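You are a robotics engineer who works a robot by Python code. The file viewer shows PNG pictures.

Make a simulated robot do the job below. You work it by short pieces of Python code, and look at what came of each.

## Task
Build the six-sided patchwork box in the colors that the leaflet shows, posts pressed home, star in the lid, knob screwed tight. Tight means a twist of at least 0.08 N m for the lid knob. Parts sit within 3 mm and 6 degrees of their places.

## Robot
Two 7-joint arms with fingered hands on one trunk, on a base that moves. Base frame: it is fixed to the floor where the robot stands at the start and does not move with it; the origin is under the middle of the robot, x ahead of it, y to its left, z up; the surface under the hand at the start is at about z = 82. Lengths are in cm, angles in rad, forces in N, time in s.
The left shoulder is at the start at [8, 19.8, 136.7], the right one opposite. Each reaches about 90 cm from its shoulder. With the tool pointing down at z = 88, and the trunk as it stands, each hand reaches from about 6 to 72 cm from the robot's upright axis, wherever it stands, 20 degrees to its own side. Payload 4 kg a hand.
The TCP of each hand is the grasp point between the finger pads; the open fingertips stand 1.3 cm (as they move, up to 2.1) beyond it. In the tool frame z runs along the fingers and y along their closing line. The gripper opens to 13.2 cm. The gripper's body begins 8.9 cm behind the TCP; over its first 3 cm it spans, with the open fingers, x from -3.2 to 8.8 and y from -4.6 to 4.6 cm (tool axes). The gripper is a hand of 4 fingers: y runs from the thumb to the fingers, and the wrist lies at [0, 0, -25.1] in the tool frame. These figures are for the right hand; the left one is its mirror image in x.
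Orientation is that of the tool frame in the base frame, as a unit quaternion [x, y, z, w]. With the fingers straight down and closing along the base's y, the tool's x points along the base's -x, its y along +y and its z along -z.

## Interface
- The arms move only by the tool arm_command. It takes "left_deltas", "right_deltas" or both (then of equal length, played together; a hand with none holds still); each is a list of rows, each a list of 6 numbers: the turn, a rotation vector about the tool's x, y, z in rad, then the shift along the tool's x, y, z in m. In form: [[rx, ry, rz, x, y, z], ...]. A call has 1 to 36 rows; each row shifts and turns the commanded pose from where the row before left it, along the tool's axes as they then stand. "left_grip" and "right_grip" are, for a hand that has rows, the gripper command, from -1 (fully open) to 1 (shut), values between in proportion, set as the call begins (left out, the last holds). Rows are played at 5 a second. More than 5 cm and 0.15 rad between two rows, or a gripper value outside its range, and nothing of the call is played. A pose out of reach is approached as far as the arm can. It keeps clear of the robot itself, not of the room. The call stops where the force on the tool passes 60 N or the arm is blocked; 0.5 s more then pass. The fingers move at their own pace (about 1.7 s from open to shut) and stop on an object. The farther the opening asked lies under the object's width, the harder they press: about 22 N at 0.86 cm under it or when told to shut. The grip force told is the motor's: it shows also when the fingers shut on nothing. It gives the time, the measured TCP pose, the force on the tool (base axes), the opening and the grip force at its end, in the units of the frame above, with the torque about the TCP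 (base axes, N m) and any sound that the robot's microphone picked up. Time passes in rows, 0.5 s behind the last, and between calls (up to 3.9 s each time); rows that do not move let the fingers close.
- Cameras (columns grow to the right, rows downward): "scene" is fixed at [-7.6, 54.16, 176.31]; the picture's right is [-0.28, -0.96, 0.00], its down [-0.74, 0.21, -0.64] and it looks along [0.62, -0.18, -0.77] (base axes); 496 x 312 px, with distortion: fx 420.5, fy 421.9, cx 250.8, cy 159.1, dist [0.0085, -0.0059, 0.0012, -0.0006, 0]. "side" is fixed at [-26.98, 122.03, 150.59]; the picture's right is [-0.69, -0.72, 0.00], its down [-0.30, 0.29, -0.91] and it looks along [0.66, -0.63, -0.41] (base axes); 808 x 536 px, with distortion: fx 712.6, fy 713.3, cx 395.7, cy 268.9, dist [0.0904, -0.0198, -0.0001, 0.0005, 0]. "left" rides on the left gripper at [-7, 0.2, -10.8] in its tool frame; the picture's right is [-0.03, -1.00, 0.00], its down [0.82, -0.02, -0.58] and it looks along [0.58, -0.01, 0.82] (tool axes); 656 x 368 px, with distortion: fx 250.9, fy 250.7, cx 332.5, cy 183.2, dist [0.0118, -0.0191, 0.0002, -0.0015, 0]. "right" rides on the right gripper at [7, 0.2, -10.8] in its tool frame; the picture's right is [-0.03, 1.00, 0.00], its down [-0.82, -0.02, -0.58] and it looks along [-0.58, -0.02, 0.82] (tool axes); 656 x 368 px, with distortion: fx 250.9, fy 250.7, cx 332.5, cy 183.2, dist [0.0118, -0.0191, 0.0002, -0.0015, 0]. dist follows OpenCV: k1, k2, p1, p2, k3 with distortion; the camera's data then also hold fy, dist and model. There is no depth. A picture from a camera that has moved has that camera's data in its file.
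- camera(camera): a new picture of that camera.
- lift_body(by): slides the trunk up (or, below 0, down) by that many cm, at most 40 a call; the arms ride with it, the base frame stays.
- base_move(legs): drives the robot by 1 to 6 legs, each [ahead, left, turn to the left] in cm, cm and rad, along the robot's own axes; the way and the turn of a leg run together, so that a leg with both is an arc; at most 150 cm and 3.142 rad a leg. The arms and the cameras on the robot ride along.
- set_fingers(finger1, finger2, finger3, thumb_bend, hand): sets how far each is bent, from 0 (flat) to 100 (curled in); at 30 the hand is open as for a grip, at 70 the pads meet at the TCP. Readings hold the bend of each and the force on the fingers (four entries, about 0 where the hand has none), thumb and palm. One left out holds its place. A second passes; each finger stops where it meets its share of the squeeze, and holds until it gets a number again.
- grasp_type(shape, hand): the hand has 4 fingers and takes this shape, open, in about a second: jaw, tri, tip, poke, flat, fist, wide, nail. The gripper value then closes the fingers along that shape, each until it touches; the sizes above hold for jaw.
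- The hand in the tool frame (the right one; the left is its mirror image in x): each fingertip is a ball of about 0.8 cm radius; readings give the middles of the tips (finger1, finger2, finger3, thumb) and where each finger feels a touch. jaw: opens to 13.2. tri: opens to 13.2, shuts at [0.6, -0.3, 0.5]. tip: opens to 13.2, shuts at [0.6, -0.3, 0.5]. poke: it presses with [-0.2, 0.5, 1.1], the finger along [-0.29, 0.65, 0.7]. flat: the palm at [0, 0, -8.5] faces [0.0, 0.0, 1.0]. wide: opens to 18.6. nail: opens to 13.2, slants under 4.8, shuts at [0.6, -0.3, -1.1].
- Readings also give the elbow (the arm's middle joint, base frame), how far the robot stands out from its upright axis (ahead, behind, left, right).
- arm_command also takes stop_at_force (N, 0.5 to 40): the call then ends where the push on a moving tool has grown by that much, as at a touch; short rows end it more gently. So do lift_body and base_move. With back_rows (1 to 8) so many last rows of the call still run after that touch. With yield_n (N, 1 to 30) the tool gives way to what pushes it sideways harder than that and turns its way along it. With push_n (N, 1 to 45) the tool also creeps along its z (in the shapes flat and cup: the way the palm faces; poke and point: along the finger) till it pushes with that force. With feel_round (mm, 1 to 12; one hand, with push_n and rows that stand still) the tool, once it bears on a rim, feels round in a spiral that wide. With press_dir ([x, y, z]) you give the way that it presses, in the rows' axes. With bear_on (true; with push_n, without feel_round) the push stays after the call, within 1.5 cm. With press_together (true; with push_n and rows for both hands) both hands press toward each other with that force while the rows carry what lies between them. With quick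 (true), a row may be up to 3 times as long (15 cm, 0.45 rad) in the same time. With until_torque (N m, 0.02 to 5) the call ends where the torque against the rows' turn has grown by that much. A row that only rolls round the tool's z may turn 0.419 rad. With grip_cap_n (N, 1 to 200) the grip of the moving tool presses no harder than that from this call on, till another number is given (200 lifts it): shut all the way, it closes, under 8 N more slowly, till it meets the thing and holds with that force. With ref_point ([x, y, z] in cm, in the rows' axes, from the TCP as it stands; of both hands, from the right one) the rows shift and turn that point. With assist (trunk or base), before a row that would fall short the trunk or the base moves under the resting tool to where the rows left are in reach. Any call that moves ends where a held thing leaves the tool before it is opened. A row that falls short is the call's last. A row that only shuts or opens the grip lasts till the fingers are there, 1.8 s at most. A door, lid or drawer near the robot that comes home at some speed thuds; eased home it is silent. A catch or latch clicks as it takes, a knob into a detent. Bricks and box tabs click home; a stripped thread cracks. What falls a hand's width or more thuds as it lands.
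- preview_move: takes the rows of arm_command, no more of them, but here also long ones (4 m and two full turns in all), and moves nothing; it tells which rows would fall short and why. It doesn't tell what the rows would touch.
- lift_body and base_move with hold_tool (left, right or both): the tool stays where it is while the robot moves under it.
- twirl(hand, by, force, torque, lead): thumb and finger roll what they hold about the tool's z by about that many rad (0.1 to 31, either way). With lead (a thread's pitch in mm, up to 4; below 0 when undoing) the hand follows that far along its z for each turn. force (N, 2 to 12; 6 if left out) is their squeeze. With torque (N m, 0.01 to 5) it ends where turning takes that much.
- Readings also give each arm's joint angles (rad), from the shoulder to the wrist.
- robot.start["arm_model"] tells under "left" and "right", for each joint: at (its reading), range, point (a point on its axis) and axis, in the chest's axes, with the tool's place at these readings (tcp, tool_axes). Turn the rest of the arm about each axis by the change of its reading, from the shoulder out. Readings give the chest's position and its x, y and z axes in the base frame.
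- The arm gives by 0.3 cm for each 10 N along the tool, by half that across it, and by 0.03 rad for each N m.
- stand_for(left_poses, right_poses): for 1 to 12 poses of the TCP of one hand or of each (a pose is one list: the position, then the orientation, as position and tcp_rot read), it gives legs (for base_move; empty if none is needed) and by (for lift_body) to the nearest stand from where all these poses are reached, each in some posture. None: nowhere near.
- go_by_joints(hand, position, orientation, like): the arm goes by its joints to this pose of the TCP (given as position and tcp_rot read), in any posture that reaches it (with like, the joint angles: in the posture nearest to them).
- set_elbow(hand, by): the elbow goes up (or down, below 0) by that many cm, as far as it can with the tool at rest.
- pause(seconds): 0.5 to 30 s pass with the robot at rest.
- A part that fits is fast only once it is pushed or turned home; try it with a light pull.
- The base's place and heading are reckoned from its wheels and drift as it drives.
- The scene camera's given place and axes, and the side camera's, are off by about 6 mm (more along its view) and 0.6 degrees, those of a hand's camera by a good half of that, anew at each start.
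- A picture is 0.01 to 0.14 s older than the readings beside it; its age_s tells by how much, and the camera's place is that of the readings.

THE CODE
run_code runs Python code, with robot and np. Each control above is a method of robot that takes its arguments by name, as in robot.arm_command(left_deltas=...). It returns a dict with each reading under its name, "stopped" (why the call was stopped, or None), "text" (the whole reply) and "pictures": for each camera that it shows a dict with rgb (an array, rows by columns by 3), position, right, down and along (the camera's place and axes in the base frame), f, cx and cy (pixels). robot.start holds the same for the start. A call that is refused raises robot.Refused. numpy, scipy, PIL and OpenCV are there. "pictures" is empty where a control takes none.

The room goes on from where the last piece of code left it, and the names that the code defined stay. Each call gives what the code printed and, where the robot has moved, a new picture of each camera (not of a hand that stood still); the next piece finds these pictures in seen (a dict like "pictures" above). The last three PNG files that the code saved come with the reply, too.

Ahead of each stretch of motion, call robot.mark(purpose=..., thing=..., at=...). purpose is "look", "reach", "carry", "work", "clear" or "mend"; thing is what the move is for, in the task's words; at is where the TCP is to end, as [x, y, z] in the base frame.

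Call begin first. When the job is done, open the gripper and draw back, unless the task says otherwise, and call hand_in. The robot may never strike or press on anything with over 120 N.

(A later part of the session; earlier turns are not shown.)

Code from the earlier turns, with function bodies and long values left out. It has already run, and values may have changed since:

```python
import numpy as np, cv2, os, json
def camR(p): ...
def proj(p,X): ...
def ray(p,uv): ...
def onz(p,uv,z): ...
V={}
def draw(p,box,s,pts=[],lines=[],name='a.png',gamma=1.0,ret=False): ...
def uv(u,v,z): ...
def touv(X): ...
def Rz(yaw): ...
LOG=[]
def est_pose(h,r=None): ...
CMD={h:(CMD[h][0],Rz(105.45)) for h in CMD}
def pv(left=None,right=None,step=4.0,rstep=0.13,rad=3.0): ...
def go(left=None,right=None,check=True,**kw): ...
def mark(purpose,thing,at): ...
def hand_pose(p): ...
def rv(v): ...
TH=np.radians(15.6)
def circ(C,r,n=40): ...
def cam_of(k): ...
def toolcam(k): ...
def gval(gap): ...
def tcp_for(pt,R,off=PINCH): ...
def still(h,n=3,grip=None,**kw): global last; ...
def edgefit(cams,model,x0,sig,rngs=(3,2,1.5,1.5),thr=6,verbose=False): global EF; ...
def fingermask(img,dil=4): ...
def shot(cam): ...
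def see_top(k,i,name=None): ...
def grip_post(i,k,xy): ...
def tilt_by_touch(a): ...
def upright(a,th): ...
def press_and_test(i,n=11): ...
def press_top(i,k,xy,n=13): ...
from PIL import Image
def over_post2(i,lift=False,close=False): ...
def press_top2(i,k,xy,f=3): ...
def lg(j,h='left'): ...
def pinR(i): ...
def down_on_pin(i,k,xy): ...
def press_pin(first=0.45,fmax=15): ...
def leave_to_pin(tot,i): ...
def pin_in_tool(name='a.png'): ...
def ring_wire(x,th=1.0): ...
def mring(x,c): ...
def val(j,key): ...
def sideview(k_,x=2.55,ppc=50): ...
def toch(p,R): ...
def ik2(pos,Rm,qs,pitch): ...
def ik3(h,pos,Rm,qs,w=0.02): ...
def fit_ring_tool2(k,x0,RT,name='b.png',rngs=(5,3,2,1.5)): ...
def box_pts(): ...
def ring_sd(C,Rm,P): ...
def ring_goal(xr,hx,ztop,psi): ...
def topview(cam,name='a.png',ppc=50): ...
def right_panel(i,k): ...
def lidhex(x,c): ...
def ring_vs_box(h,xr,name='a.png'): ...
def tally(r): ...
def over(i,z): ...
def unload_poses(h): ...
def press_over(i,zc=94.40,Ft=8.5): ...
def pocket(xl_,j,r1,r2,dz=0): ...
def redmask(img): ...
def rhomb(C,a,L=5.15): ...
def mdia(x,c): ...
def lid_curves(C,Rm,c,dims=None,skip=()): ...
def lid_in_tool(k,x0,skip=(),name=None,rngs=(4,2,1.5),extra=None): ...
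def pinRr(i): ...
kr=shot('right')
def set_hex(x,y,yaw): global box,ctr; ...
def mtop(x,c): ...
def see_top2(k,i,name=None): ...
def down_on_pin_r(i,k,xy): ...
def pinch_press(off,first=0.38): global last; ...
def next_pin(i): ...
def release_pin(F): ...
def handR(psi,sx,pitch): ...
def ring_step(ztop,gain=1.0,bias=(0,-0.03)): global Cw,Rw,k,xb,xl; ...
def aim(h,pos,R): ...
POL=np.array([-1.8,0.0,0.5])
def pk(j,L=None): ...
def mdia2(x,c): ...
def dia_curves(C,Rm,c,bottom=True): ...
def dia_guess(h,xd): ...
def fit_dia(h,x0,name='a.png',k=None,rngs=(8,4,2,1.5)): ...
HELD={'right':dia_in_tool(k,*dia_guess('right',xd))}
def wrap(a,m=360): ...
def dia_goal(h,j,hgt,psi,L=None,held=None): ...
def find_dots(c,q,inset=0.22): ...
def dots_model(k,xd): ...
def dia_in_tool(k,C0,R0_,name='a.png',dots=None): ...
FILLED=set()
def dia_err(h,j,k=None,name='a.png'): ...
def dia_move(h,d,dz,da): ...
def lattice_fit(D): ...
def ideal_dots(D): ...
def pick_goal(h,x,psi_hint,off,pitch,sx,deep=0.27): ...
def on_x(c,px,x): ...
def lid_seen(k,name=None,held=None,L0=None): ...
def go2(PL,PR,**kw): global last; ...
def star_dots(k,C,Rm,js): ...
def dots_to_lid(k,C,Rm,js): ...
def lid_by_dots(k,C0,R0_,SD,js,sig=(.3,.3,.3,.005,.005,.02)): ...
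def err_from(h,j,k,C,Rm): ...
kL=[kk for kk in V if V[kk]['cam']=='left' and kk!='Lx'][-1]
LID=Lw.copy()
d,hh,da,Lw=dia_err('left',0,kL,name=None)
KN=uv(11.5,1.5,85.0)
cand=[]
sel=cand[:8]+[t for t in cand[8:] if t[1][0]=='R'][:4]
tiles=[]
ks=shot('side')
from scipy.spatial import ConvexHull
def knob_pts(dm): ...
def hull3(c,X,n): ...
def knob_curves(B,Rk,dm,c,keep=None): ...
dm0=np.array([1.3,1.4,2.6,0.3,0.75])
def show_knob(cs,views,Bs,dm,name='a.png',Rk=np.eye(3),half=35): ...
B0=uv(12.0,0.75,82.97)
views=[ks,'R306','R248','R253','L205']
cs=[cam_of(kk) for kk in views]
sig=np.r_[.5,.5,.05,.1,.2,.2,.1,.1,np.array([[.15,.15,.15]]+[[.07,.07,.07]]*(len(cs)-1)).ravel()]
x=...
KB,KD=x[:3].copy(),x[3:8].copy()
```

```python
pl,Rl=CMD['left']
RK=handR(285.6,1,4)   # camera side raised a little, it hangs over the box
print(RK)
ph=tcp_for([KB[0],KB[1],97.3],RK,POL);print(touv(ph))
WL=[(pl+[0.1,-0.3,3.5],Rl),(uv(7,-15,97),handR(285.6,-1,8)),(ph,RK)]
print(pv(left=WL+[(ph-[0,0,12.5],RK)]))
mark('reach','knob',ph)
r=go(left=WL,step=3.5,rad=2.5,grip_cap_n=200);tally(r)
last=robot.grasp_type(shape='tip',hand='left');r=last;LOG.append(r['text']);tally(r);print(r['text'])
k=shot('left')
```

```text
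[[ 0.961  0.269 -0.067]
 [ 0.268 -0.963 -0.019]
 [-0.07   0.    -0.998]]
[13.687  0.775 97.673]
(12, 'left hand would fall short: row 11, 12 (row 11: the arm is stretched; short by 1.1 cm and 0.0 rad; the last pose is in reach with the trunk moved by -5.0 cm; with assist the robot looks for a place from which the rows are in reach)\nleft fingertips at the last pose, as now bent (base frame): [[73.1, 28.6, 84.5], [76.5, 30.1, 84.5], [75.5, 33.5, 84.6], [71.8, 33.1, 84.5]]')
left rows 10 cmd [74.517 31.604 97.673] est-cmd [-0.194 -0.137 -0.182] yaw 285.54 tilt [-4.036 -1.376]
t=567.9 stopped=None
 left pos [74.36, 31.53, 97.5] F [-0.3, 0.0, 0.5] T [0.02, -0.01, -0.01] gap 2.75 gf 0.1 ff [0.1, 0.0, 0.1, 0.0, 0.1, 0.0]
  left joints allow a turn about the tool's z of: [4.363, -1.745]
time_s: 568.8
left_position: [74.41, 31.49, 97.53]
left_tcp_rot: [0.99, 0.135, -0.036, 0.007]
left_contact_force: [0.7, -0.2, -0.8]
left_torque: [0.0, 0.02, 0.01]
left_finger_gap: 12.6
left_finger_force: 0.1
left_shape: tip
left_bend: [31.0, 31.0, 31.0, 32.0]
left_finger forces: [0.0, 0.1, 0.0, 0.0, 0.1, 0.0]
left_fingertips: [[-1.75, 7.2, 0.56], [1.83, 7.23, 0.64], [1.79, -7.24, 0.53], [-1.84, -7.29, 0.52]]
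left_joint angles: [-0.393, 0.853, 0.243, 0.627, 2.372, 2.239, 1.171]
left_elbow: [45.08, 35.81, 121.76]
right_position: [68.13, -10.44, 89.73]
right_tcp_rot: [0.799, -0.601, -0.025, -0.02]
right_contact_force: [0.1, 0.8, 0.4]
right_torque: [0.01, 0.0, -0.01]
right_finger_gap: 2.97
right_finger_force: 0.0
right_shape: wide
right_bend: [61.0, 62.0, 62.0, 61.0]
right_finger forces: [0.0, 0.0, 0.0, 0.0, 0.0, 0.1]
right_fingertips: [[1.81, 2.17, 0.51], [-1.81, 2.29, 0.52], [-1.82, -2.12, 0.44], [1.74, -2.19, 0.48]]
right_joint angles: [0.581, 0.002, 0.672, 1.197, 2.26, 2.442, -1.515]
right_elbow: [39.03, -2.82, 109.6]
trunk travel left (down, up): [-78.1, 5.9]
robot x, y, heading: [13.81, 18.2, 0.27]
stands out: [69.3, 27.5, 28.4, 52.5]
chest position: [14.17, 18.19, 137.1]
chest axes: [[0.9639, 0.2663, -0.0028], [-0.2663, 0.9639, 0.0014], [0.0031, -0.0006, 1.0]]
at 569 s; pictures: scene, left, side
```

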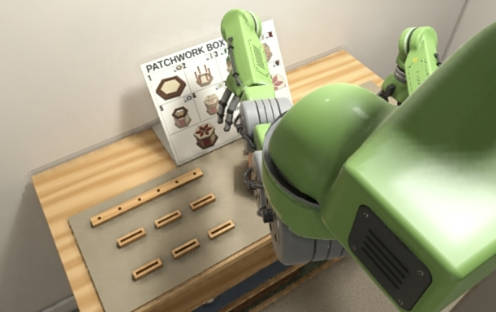

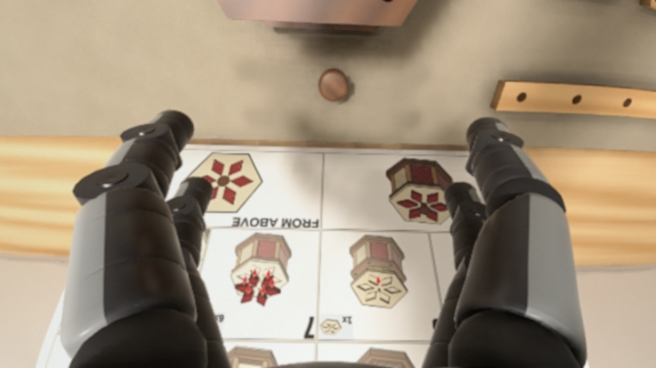

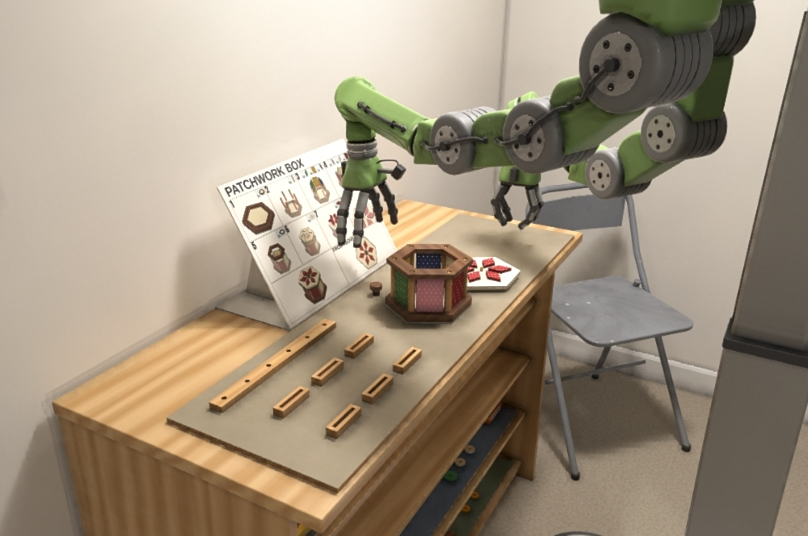

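```python
c=cam_of(k);print([touv(p) for p in onz(c,np.array([[325,146.],[250,143],[420,150]]),83.0)])
cs_=cam_of(ks)
# leaflet corners in the side view: bottom-left, top-left; top-left lies in the same v plane as bottom-left
b=onz(cs_,np.array([[289.,328]]),83.0)[0];print('bottom left',touv(b))
dd=ray(cs_,np.array([[218.,186]]))[0];o=np.array(cs_['position']);vv=np.array([-np.sin(TH),np.cos(TH),0]);t=((b-o)@vv)/(dd@vv);print('top left',touv(o+t*dd))
def fit_knob(k,B0,R0_=np.eye(3),tool=False,sig=(.4,.4,.1,.001,.001),rngs=(5,3,2,1.5),name='a.png',usemask=True):
    c=toolcam(k) if tool else cam_of(k)
    if usemask:c['mask']=fingermask(c['rgb'],2)
    x=np.r_[B0,0,0]
    for it in range(2):
        kp=knob_curves(x[:3],R0_@rv([x[3],x[4],0]),KD,c)
        m=lambda x,c:knob_curves(x[:3],R0_@rv([x[3],x[4],0]),KD,c,kp)
        x=edgefit([c],m,x,sig,rngs=rngs if it==0 else(2,1.5))
    Rk=R0_@rv([x[3],x[4],0]);print('knob base',x[:3],'axis',Rk[:,2],'n',EF['n'],'med %.2f'%EF['med'],'sd',EF['sd'])
    if name:
        p=proj(c,(x[:3]+Rk@[0,0,1.5])[None])[0];draw(c,(p[0]-80,p[1]-65,p[0]+80,p[1]+65),6,EF['pts'][0],[proj(c,L) for L in m(x,c)],name=name,gamma=0.7)
    return x[:3],Rk
Bk,_=fit_knob(k,KB);print(touv(Bk))
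draw(V[shot('side')],(330,130,430,260),8,name='b.png')
```

```text
[array([18.482,  0.089, 83.   ]), array([18.359, -8.053, 83.   ]), array([18.671, 10.579, 83.   ])]
bottom left [18.626 21.523 83.   ]
top left [ 33.079  21.523 108.961]
knob base [72.679 31.084 83.058] axis [ 0. -0.  1.] n 48 med 0.09 sd [0.018 0.012 0.098 0.001 0.001]
[11.777  0.769 83.058]
at 569 s; pictures: a.png, b.png
```

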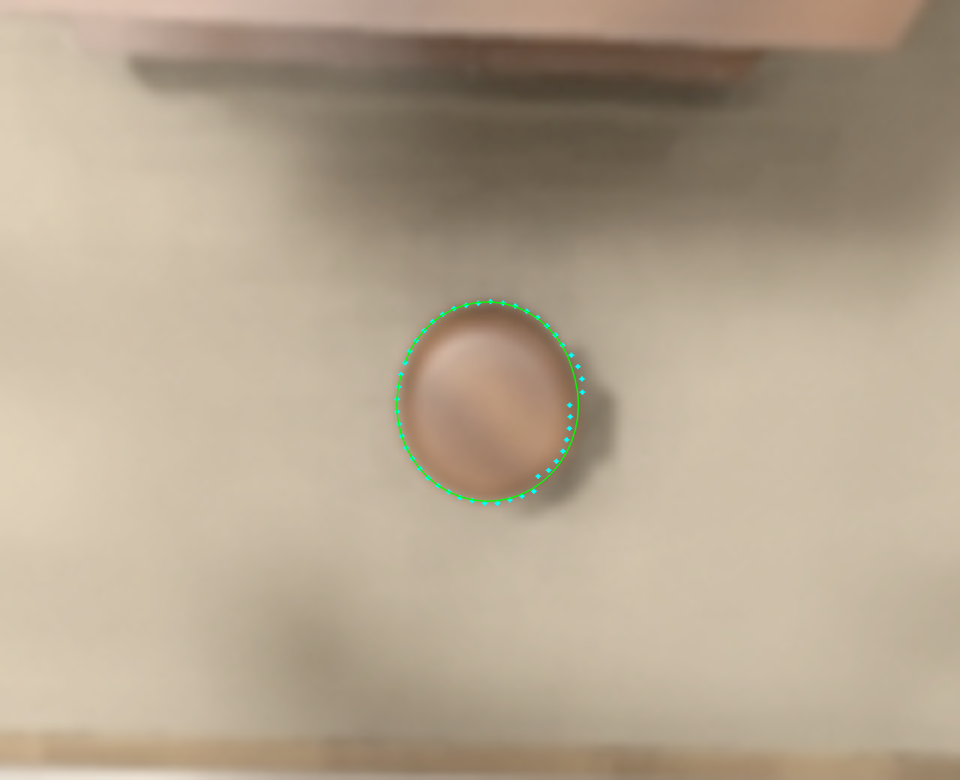

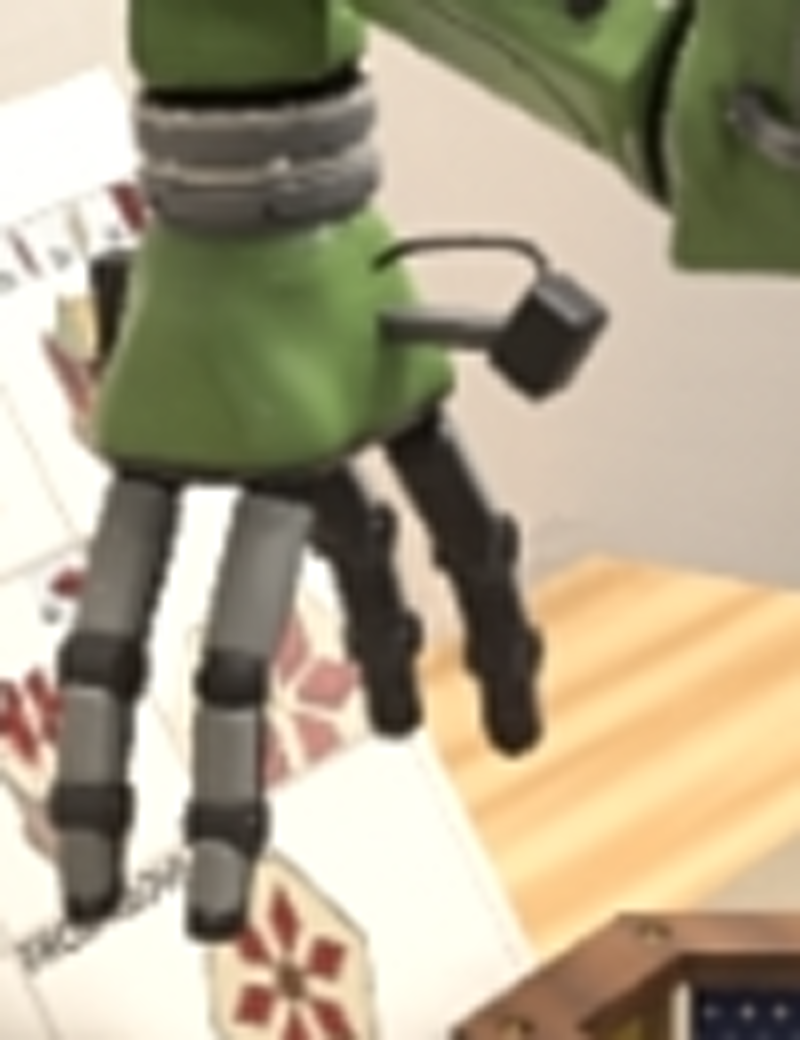

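```python
tp,tR=hand_pose(V[k]);print(proj(cs_,np.array([tp+tR@[-7,0.2,z] for z in(-10.8,-9.8,-8.9)])))
for pt in(0,1.5):
    RK=handR(285.6,1,pt);pg=tcp_for([Bk[0],Bk[1],84.95],RK,POL);g=aim('left',pg,RK)
    for ex in(0,0.5,1.0):
        print(pt,ex,pv(left=[(g[0]+[0,0,8],g[1]),(g[0]+ex*np.array([0.7,0,-0.7]),g[1])])[1].split('\n')[0])
```

```text
[[395.076 178.939]
 [395.394 183.964]
 [395.679 188.461]]
0 0 every row is in reach
0 0.5 every row is in reach
0 1.0 left hand would fall short: row 5 (row 5: the arm is stretched; short by 0.7 cm and 0.0 rad; the last pose is in reach with the trunk moved by -5.0 cm; with assist the robot looks for a place from which the rows are in reach)
1.5 0 every row is in reach
1.5 0.5 left hand would fall short: row 5 (row 5: the arm is stretched; short by 1.0 cm and 0.0 rad; the last pose is in reach with the trunk moved by -5.0 cm; with assist the robot looks for a place from which the rows are in reach)
1.5 1.0 left hand would fall short: row 4, 5 (row 4: the arm is stretched; short by 0.5 cm and 0.0 rad; the last pose is in reach with the trunk moved by -5.0 cm; with assist the robot looks for a place from which the rows are in reach)
at 569 s; pictures: scene, side
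```

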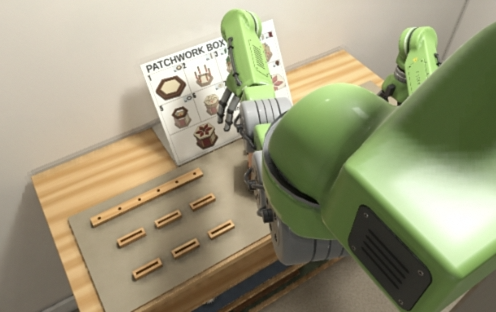

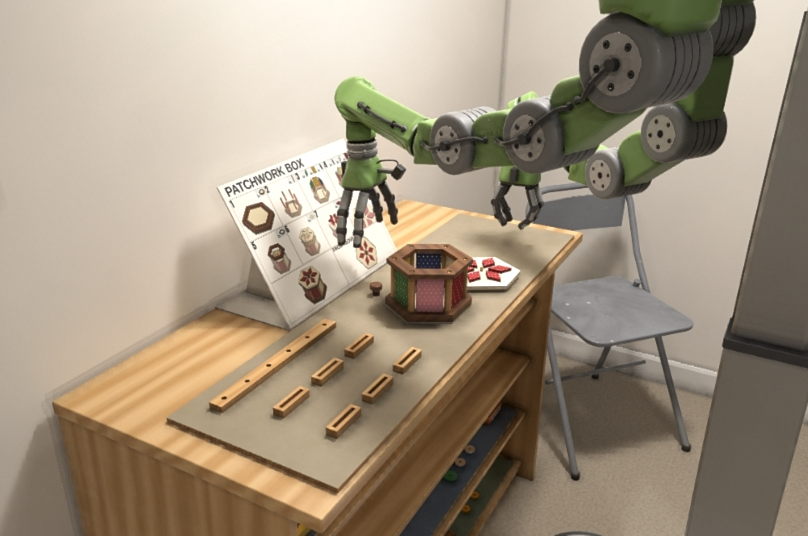

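```python
RK=Rz(285.6);pg=tcp_for([Bk[0],Bk[1],84.95],RK,POL)
mark('reach','knob',pg)
e0=est_pose('left')[0]
last=robot.lift_body(by=-4,hold_tool='right');r=last;LOG.append(r['text']);tally(r)
e1=est_pose('left')[0];print(e1-e0,r['stopped'],est_pose('right')[0]-CMD['right'][0],r['chest position'])
CMD['left']=(CMD['left'][0]+[0,0,-4],CMD['left'][1])
g=aim('left',pg,RK)
r=go(left=[(g[0]+[0,0,2.0],g[1])],lgrip=gval(4.0),step=1.5,grip_cap_n=200);tally(r);print(r['left_fingertips'],r['left_bend'])
k=shot('left');Bk2,_=fit_knob(k,Bk)
```

```text
[-0.181  0.02  -4.125] None [ 0.023 -0.053  0.374] [14.17, 18.21, 133.62]
left rows 5 cmd [74.679 31.699 87.69 ] est-cmd [-0.213 -0.225 -0.235] yaw 285.89 tilt [ 0.242 -0.167]
t=571.5 stopped=None
 left pos [74.41, 31.47, 87.51] F [-0.6, 0.0, 0.7] T [0.01, -0.04, -0.01] gap 5.94 gf 0.1 ff [0.1, 0.0, 0.1, 0.0, 0.1, 0.1]
  left joints allow a turn about the tool's z of: [4.363, -1.571]
[[-1.84, 3.32, 0.6], [1.8, 3.16, 0.49], [1.81, -3.54, 0.62], [-1.93, -4.28, 0.62]] [54.0, 55.0, 54.0, 50.0]
knob base [72.655 31.072 82.912] axis [ 0. -0.  1.] n 48 med 0.26 sd [0.019 0.009 0.049 0.001 0.001]
at 572 s; pictures: scene, left, side, a.png
```

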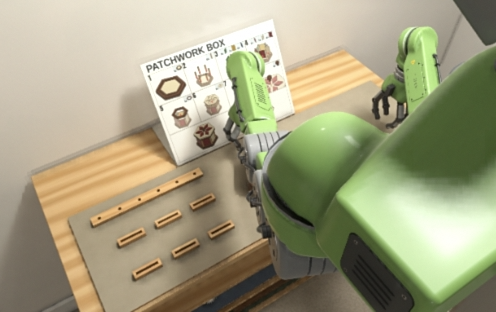

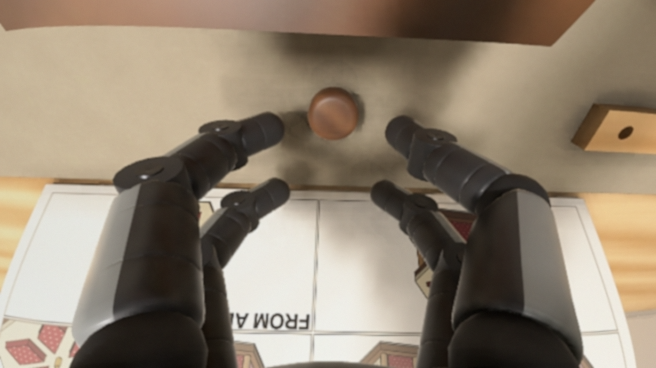

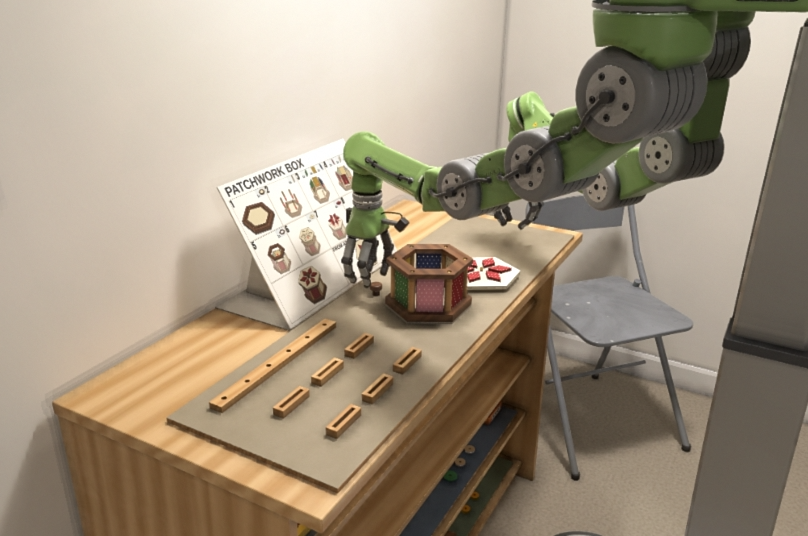

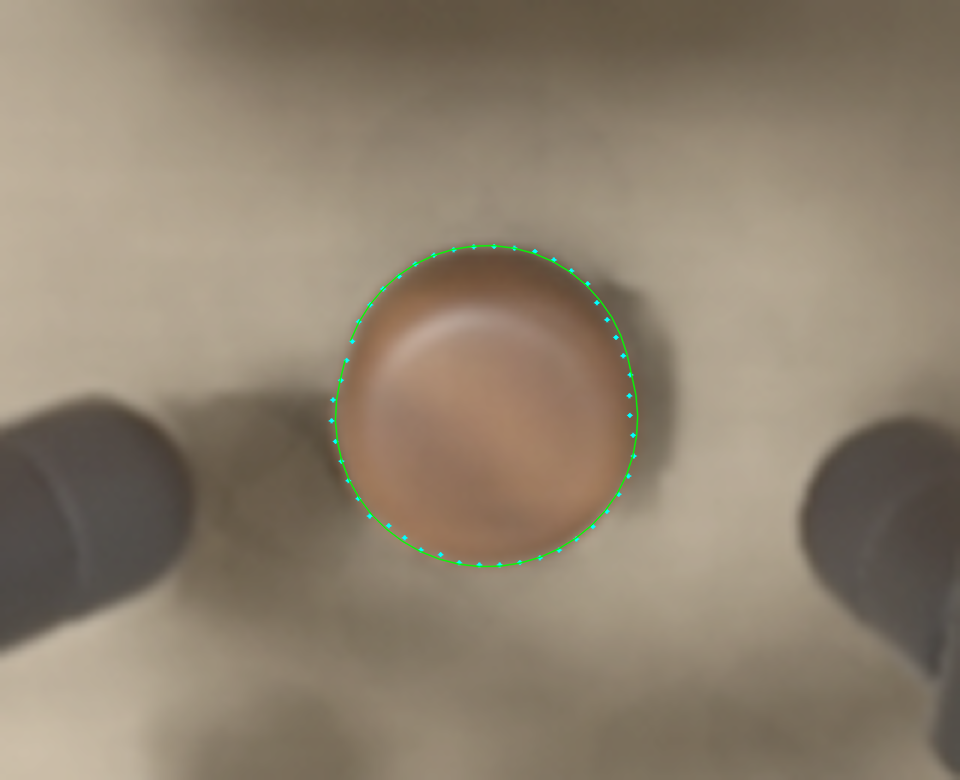

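```python
PK=np.array([-1.84,-0.03,0.55])
pg=tcp_for([Bk2[0],Bk2[1],82.95+1.97],RK,PK);g=aim('left',pg,RK)
r=go(left=[g],step=1.0,grip_cap_n=200);tally(r);print(r['left_fingertips'])
k=shot('left');Bk3,_=fit_knob(k,[Bk2[0],Bk2[1],82.95])
tp,tR=hand_pose(V[k]);hc=tR.T@(Bk3+[0,0,1.95]-tp);print('head centre in tool',hc)
```

```text
left rows 3 cmd [74.648 31.763 85.705] est-cmd [-0.367 -0.099 -0.251] yaw 285.39 tilt [-0.394 -0.067]
t=573.4 stopped=None
 left pos [74.26, 31.66, 85.39] F [0.5, -0.4, -0.8] T [0.03, -0.02, 0.0] gap 4.05 gf 0.1 ff [0.0, 0.0, 0.0, 0.1, 0.0, 0.0]
  left joints allow a turn about the tool's z of: [4.363, -1.571]
[[-1.78, 2.73, 0.5], [1.82, 2.72, 0.53], [1.8, -2.81, 0.55], [-1.91, -2.75, 0.54]]
knob base [72.531 31.15  82.982] axis [-0.  0.  1.] n 46 med 0.19 sd [0.017 0.007 0.04  0.001 0.001]
head centre in tool [-1.82   0.031  0.534]
at 573 s; pictures: scene, left, side, a.png
```

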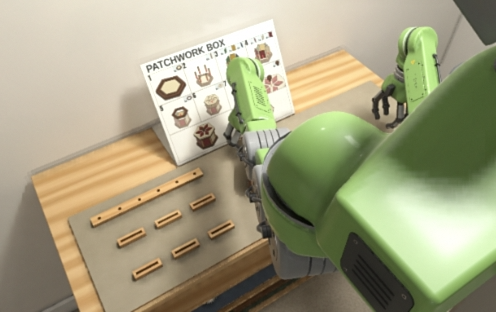

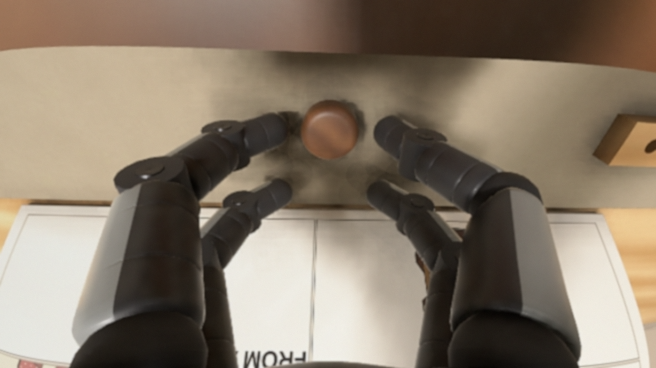

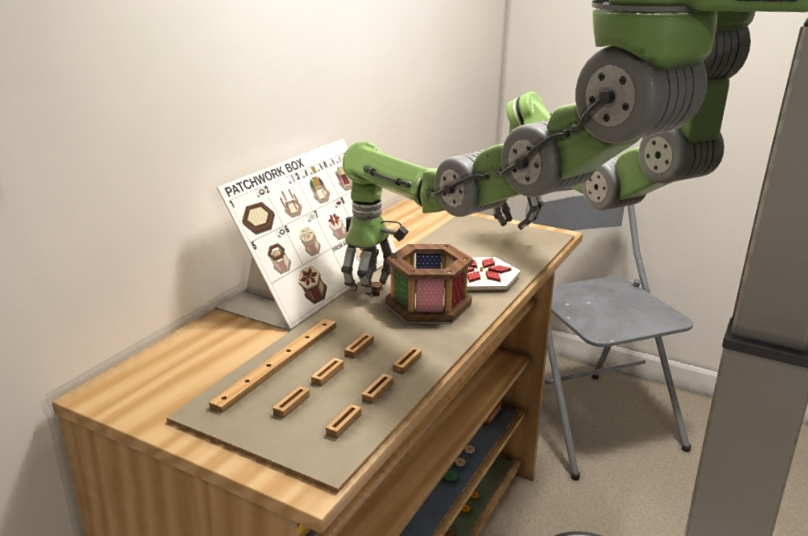

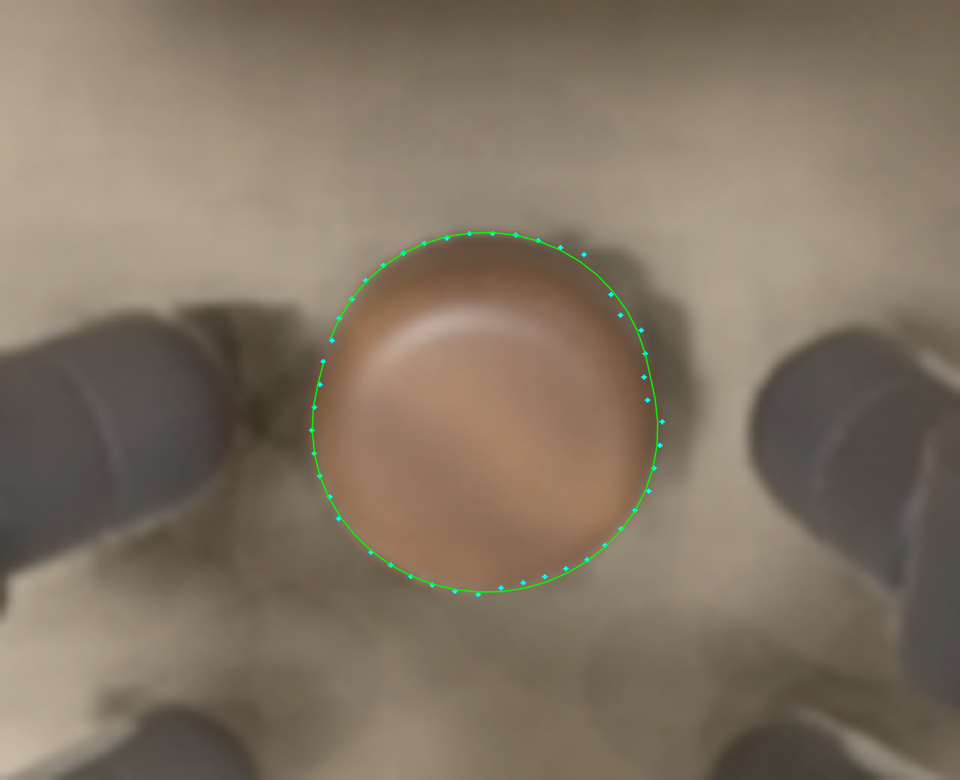

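```python
r=still('left',3,grip=gval(1.6),grip_cap_n=5);tally(r);lg(len(LOG)-1);print(r['left_fingertips'],r['left_finger_gap'])
k=shot('left');RTK=np.diag([1.,-1,-1])
KH=fit_knob(k,hc+[0,-0.05,1.95],RTK,tool=True,sig=(.2,.2,.03,.002,.002))
print(KH[0]+KH[1]@[0,0,1.95])
```

```text
309 time_s: 575.4 | position: [74.47, 31.53, 85.42] | contact_force: [0.3, 0.8, 0.1] | mean force: [0.11, 0.11, 0.1] | torque: [0.04, 0.01, 0.03] | bend: [64.0, 70.0, 70.0, 64.0] | finger forces: [4.7, 0.0, 0.0, 0.0, 4.8, 0.0] | touch: [[-1.86, 1.25, 0.57], -, -, [-1.88, -1.33, 0.63]]
[[-1.8, 1.84, 0.47], [1.8, 0.92, 0.23], [1.76, -0.86, 0.21], [-1.9, -1.82, 0.52]] 1.87
knob base [-1.84  -0.01   2.494] axis [-0.  0. -1.] n 25 med 0.15 sd [0.014 0.011 0.026 0.002 0.002]
[-1.84  -0.01   0.544]
at 575 s; pictures: scene, left, side, a.png
```

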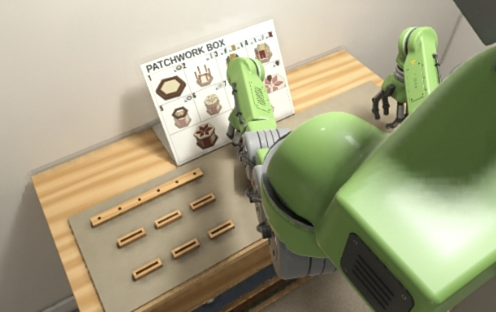

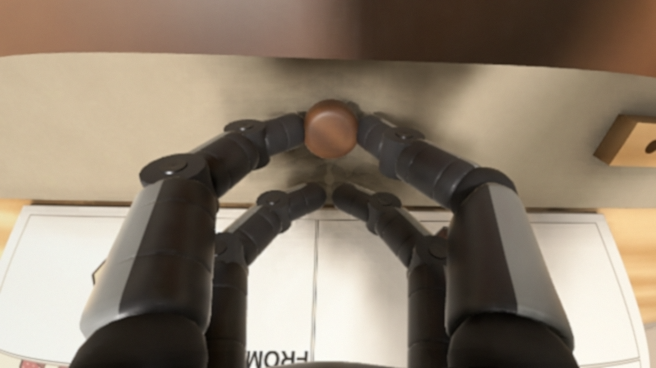

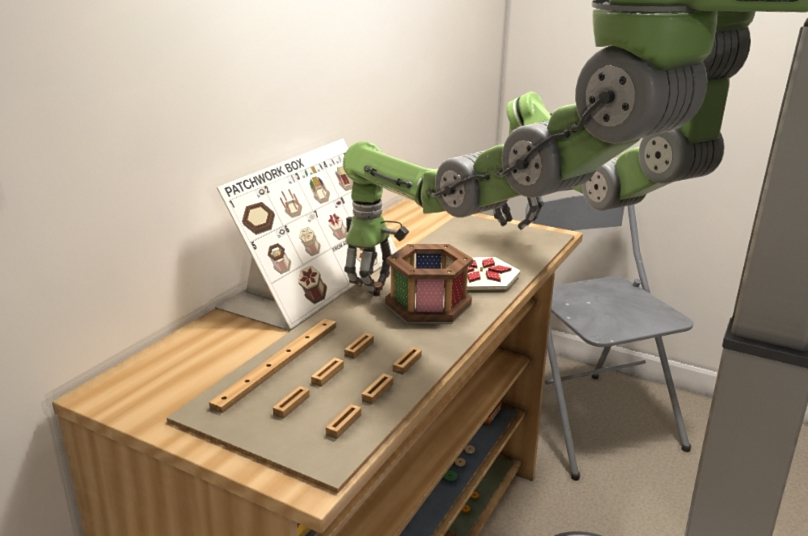

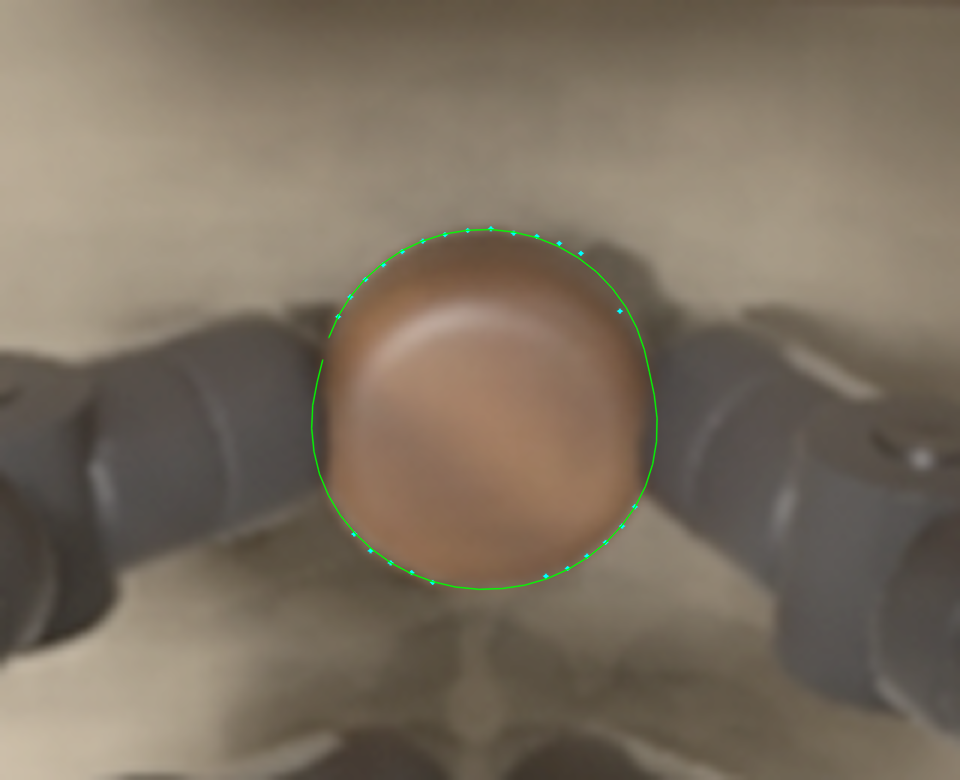

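```python
KBT=KH[0].copy()   # knob base in the tool
RS=Rz(335);ps=np.r_[LID[:2],84.62+0.85+0.7]-RS@KBT;g=aim('left',ps,RS);pl,Rl=CMD['left']
WL=[(pl+[0,0,4.5],Rl),(uv(13,-19,90.8),Rz(290)),(uv(4,-19.5,90.8),Rz(310)),(g[0]+[0,0,1.8],g[1]),g]
mark('carry','knob',ps)
r=go(left=WL,step=3.2,rad=2.5,grip_cap_n=5);tally(r)
k=shot('left');KH=fit_knob(k,KBT,RTK,tool=True,sig=(.2,.2,.03,.002,.002),name='b.png')
C,Rm,Lw=lid_seen(k,'a.png');kr=shot('right');draw(V[kr],(280,220,400,350),8,name='c.png',gamma=0.8)
```

```text
Traceback (most recent call last):
  File "code224", line 5, in <module>
    r=go(left=WL,step=3.2,rad=2.5,grip_cap_n=5);tally(r)
  File "code13", line 6, in go
    if not t.startswith('every row'): raise RuntimeError('preview: '+t)
                                      ^^^^^^^^^^^^^^^^^^^^^^^^^^^^^^^^^
RuntimeError: preview: left hand would fall short: row 5, 6, 7, 8 (row 5: the arm is stretched; short by 0.6 cm and 0.0 rad; another posture of the arm reaches the last pose; with assist the robot looks for a place from which the rows are in reach)
left fingertips at the last pose, as now bent (base frame): [[64.2, 8.0, 88.3], [64.8, 11.6, 88.7], [63.2, 12.4, 88.7], [60.8, 9.4, 88.4]]
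at 575 s; pictures: scene, side
```

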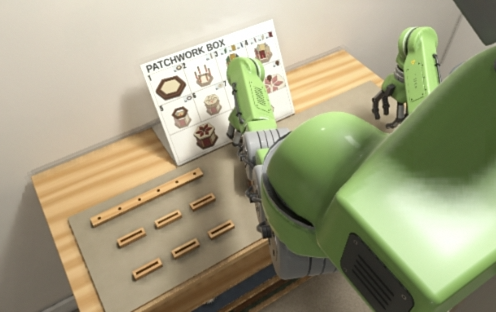

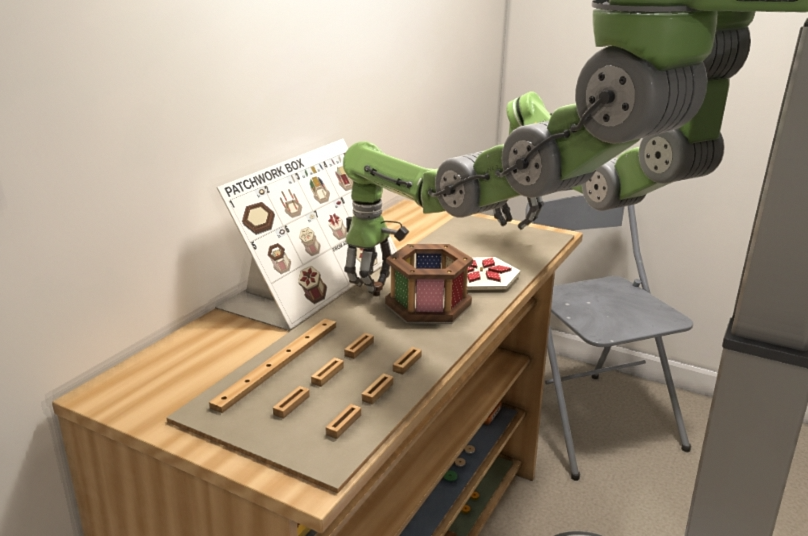

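```python
WL=[(pl+[0,0,11.8],Rl),(uv(7,-11.5,97.8),Rz(303)),(uv(-1,-17.5,96.5),Rz(330)),(g[0]+[0,0,2.5],g[1]),g]
r=go(left=WL,step=3.2,rad=2.5,grip_cap_n=5);tally(r)
k=shot('left');KH=fit_knob(k,KBT,RTK,tool=True,sig=(.2,.2,.03,.002,.002),name='b.png')
C,Rm,Lw=lid_seen(k,'a.png');kr=shot('right');draw(V[kr],(280,220,400,350),8,name='c.png',gamma=0.8)
```

```text
left rows 16 cmd [63.528 10.625 88.888] est-cmd [-0.243 -0.317 -0.125] yaw 334.88 tilt [-0.278 -0.057]
t=579.1 stopped=None
 left pos [63.24, 10.25, 88.79] F [-0.7, -0.3, 0.8] T [0.01, -0.01, -0.01] gap 1.85 gf 5.3 ff [4.1, 0.1, 0.1, 0.0, 4.1, 0.0]
  left_touch: [[-1.79, 1.13, 0.61], None, None, [-1.75, -1.21, 0.61]]
  left joints allow a turn about the tool's z of: [5.585, -0.524]
knob base [-1.844  0.013  2.797] axis [ 0.  0. -1.] n 32 med 0.20 sd [0.012 0.013 0.027 0.002 0.002]
lid [62.641  8.674 84.612] yaw 17.39 tilt [0.016 0.082] n 44 med 0.05 sd [0.016 0.019 0.011]
at 579 s; pictures: scene, left, side, b.png, a.png, c.png
```

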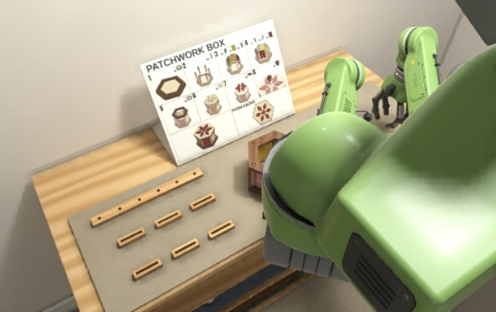

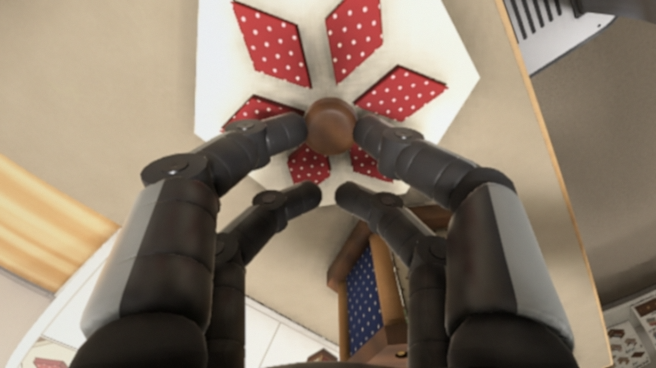

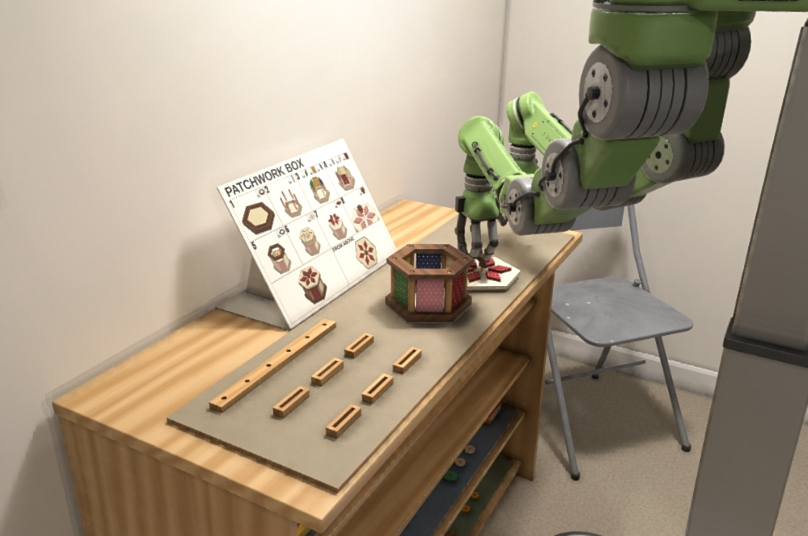

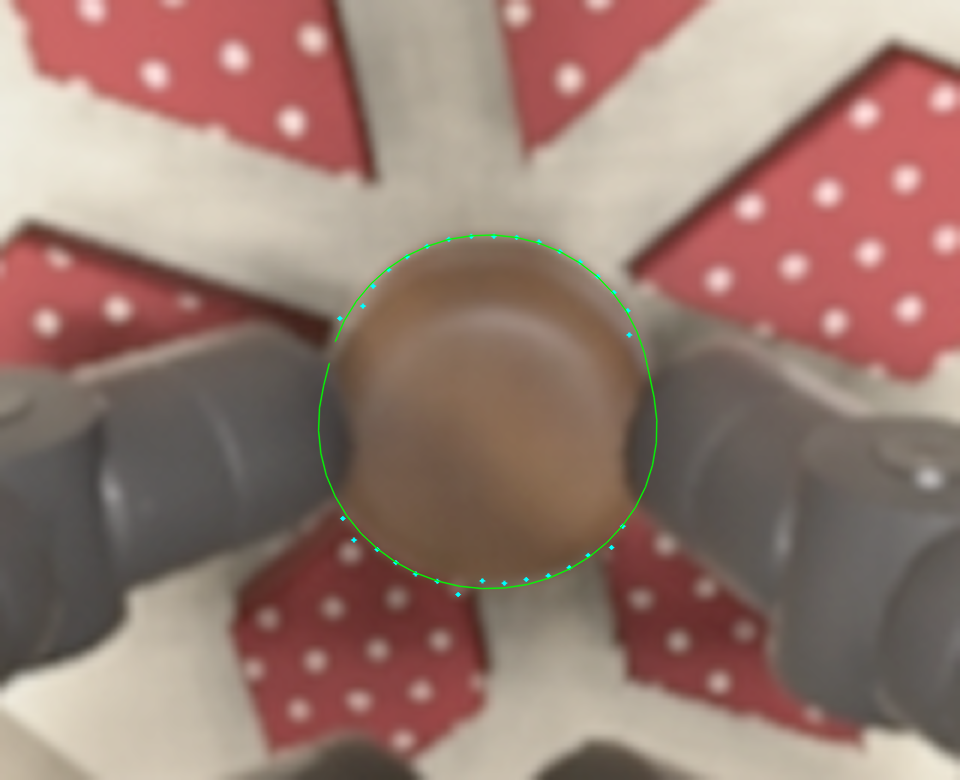

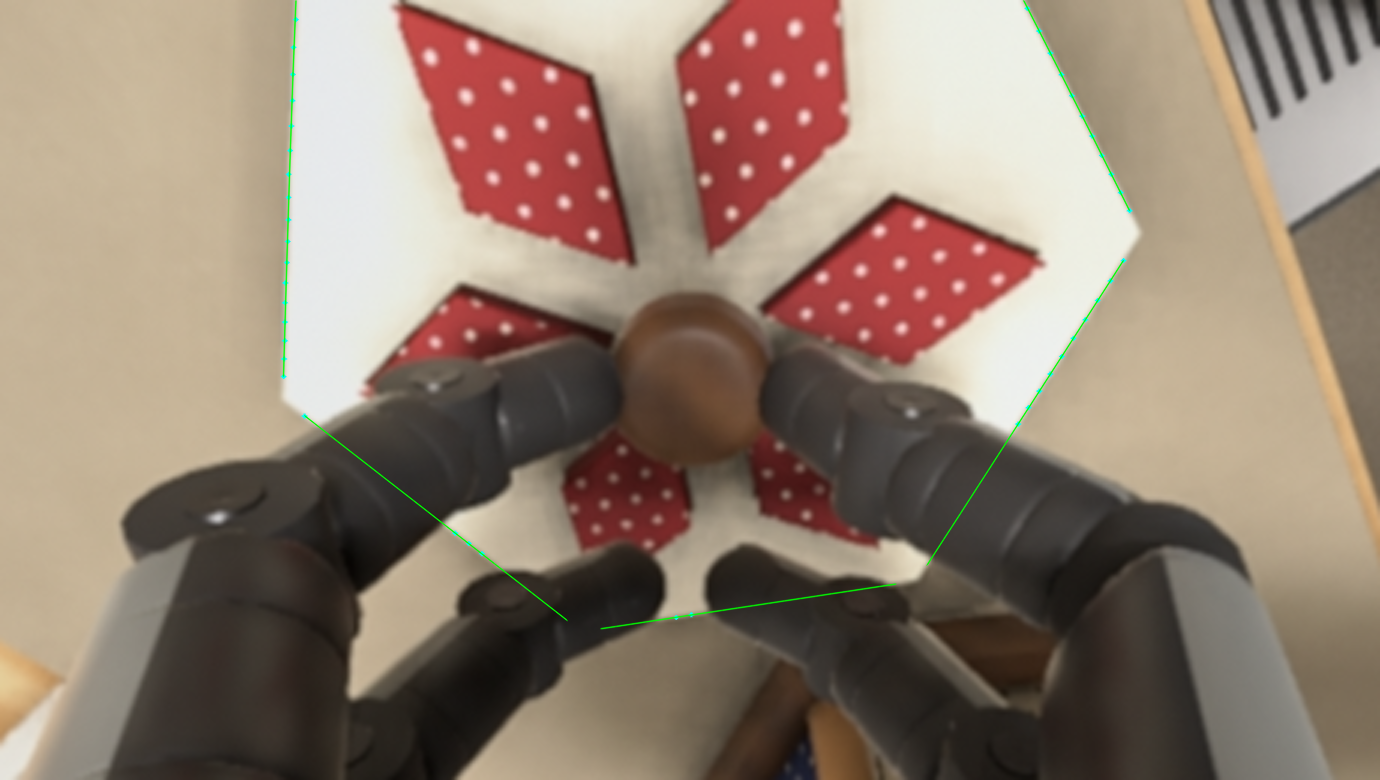

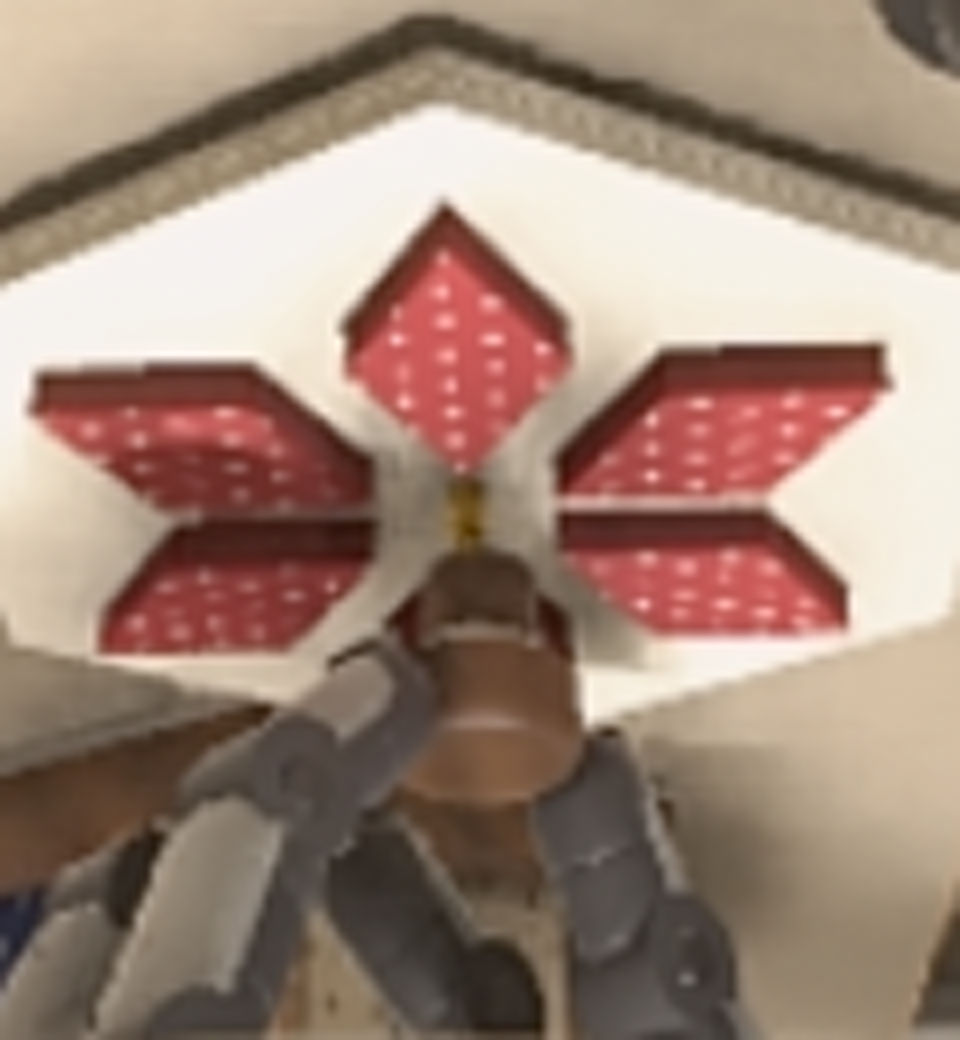

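```python
LID=Lw.copy()
def knob_err(k,KBT,name='b.png'):
    B,Rk=fit_knob(k,KBT,RTK,tool=True,sig=(.2,.2,.1,.002,.002),name=name,rngs=(3,2,1.5))
    C,Rm,Lw=lid_seen(k,None);tp,tR=hand_pose(V[k]);rel_=Rm.T@(B-C);d=tR@Rm@np.r_[-rel_[:2],0]
    print('knob to stud (world)',d[:2],'uv',(touv(uv(0,0,0)+d))[:2],'base over lid %.2f'%rel_[2]);return B,d,rel_[2]
KBT,d,hk=knob_err(k,KH[0])
def right_check(kr,Bw,name='c.png'):
    C,Rm,Lr=lid_seen(kr,None);tp,tR=hand_pose(V[kr]);c=cam_of(kr);Cw=tp+tR@C
    B,Rk=fit_knob(kr,Cw+Bw,sig=(.3,.3,.1,.05,.05),name=None,rngs=(3,2,1.5))
    print('right view: knob - lid centre uv',touv(uv(0,0,0)+B-Cw))
    Ls=[proj(c,L) for L in knob_curves(B,Rk,KD,c,knob_curves(B,Rk,KD,c))]+[proj(c,circ(Cw+[0,0,z],0.3)) for z in(0,0.85)]
    p=proj(c,(Cw+[0,0,1.5])[None])[0];draw(c,(p[0]-40,p[1]-30,p[0]+40,p[1]+35),12,EF['pts'][0],Ls,name=name,gamma=0.8);return B-Cw
right_check(kr,np.r_[-d[:2],hk])
```

```text
knob base [-1.841  0.014  2.806] axis [ 0.  0. -1.] n 32 med 0.19 sd [0.019 0.013 0.05  0.002 0.002]
lid [62.641  8.674 84.612] yaw 17.39 tilt [0.022 0.075] n 44 med 0.05 sd [0.016 0.019 0.011]
knob to stud (world) [0.14  0.043] uv [0.146 0.004] base over lid 1.35
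lid [62.61   8.686 84.632] yaw 17.50 tilt [-0.023 -0.126] n 107 med 0.08 sd [0.035 0.01  0.022]
knob base [62.424  8.746 85.957] axis [ 0.022 -0.066  0.998] n 53 med 0.18 sd [0.05  0.14  0.064 0.016 0.019]
right view: knob - lid centre uv [-0.163  0.107  1.325]
at 579 s; pictures: b.png, c.png
```

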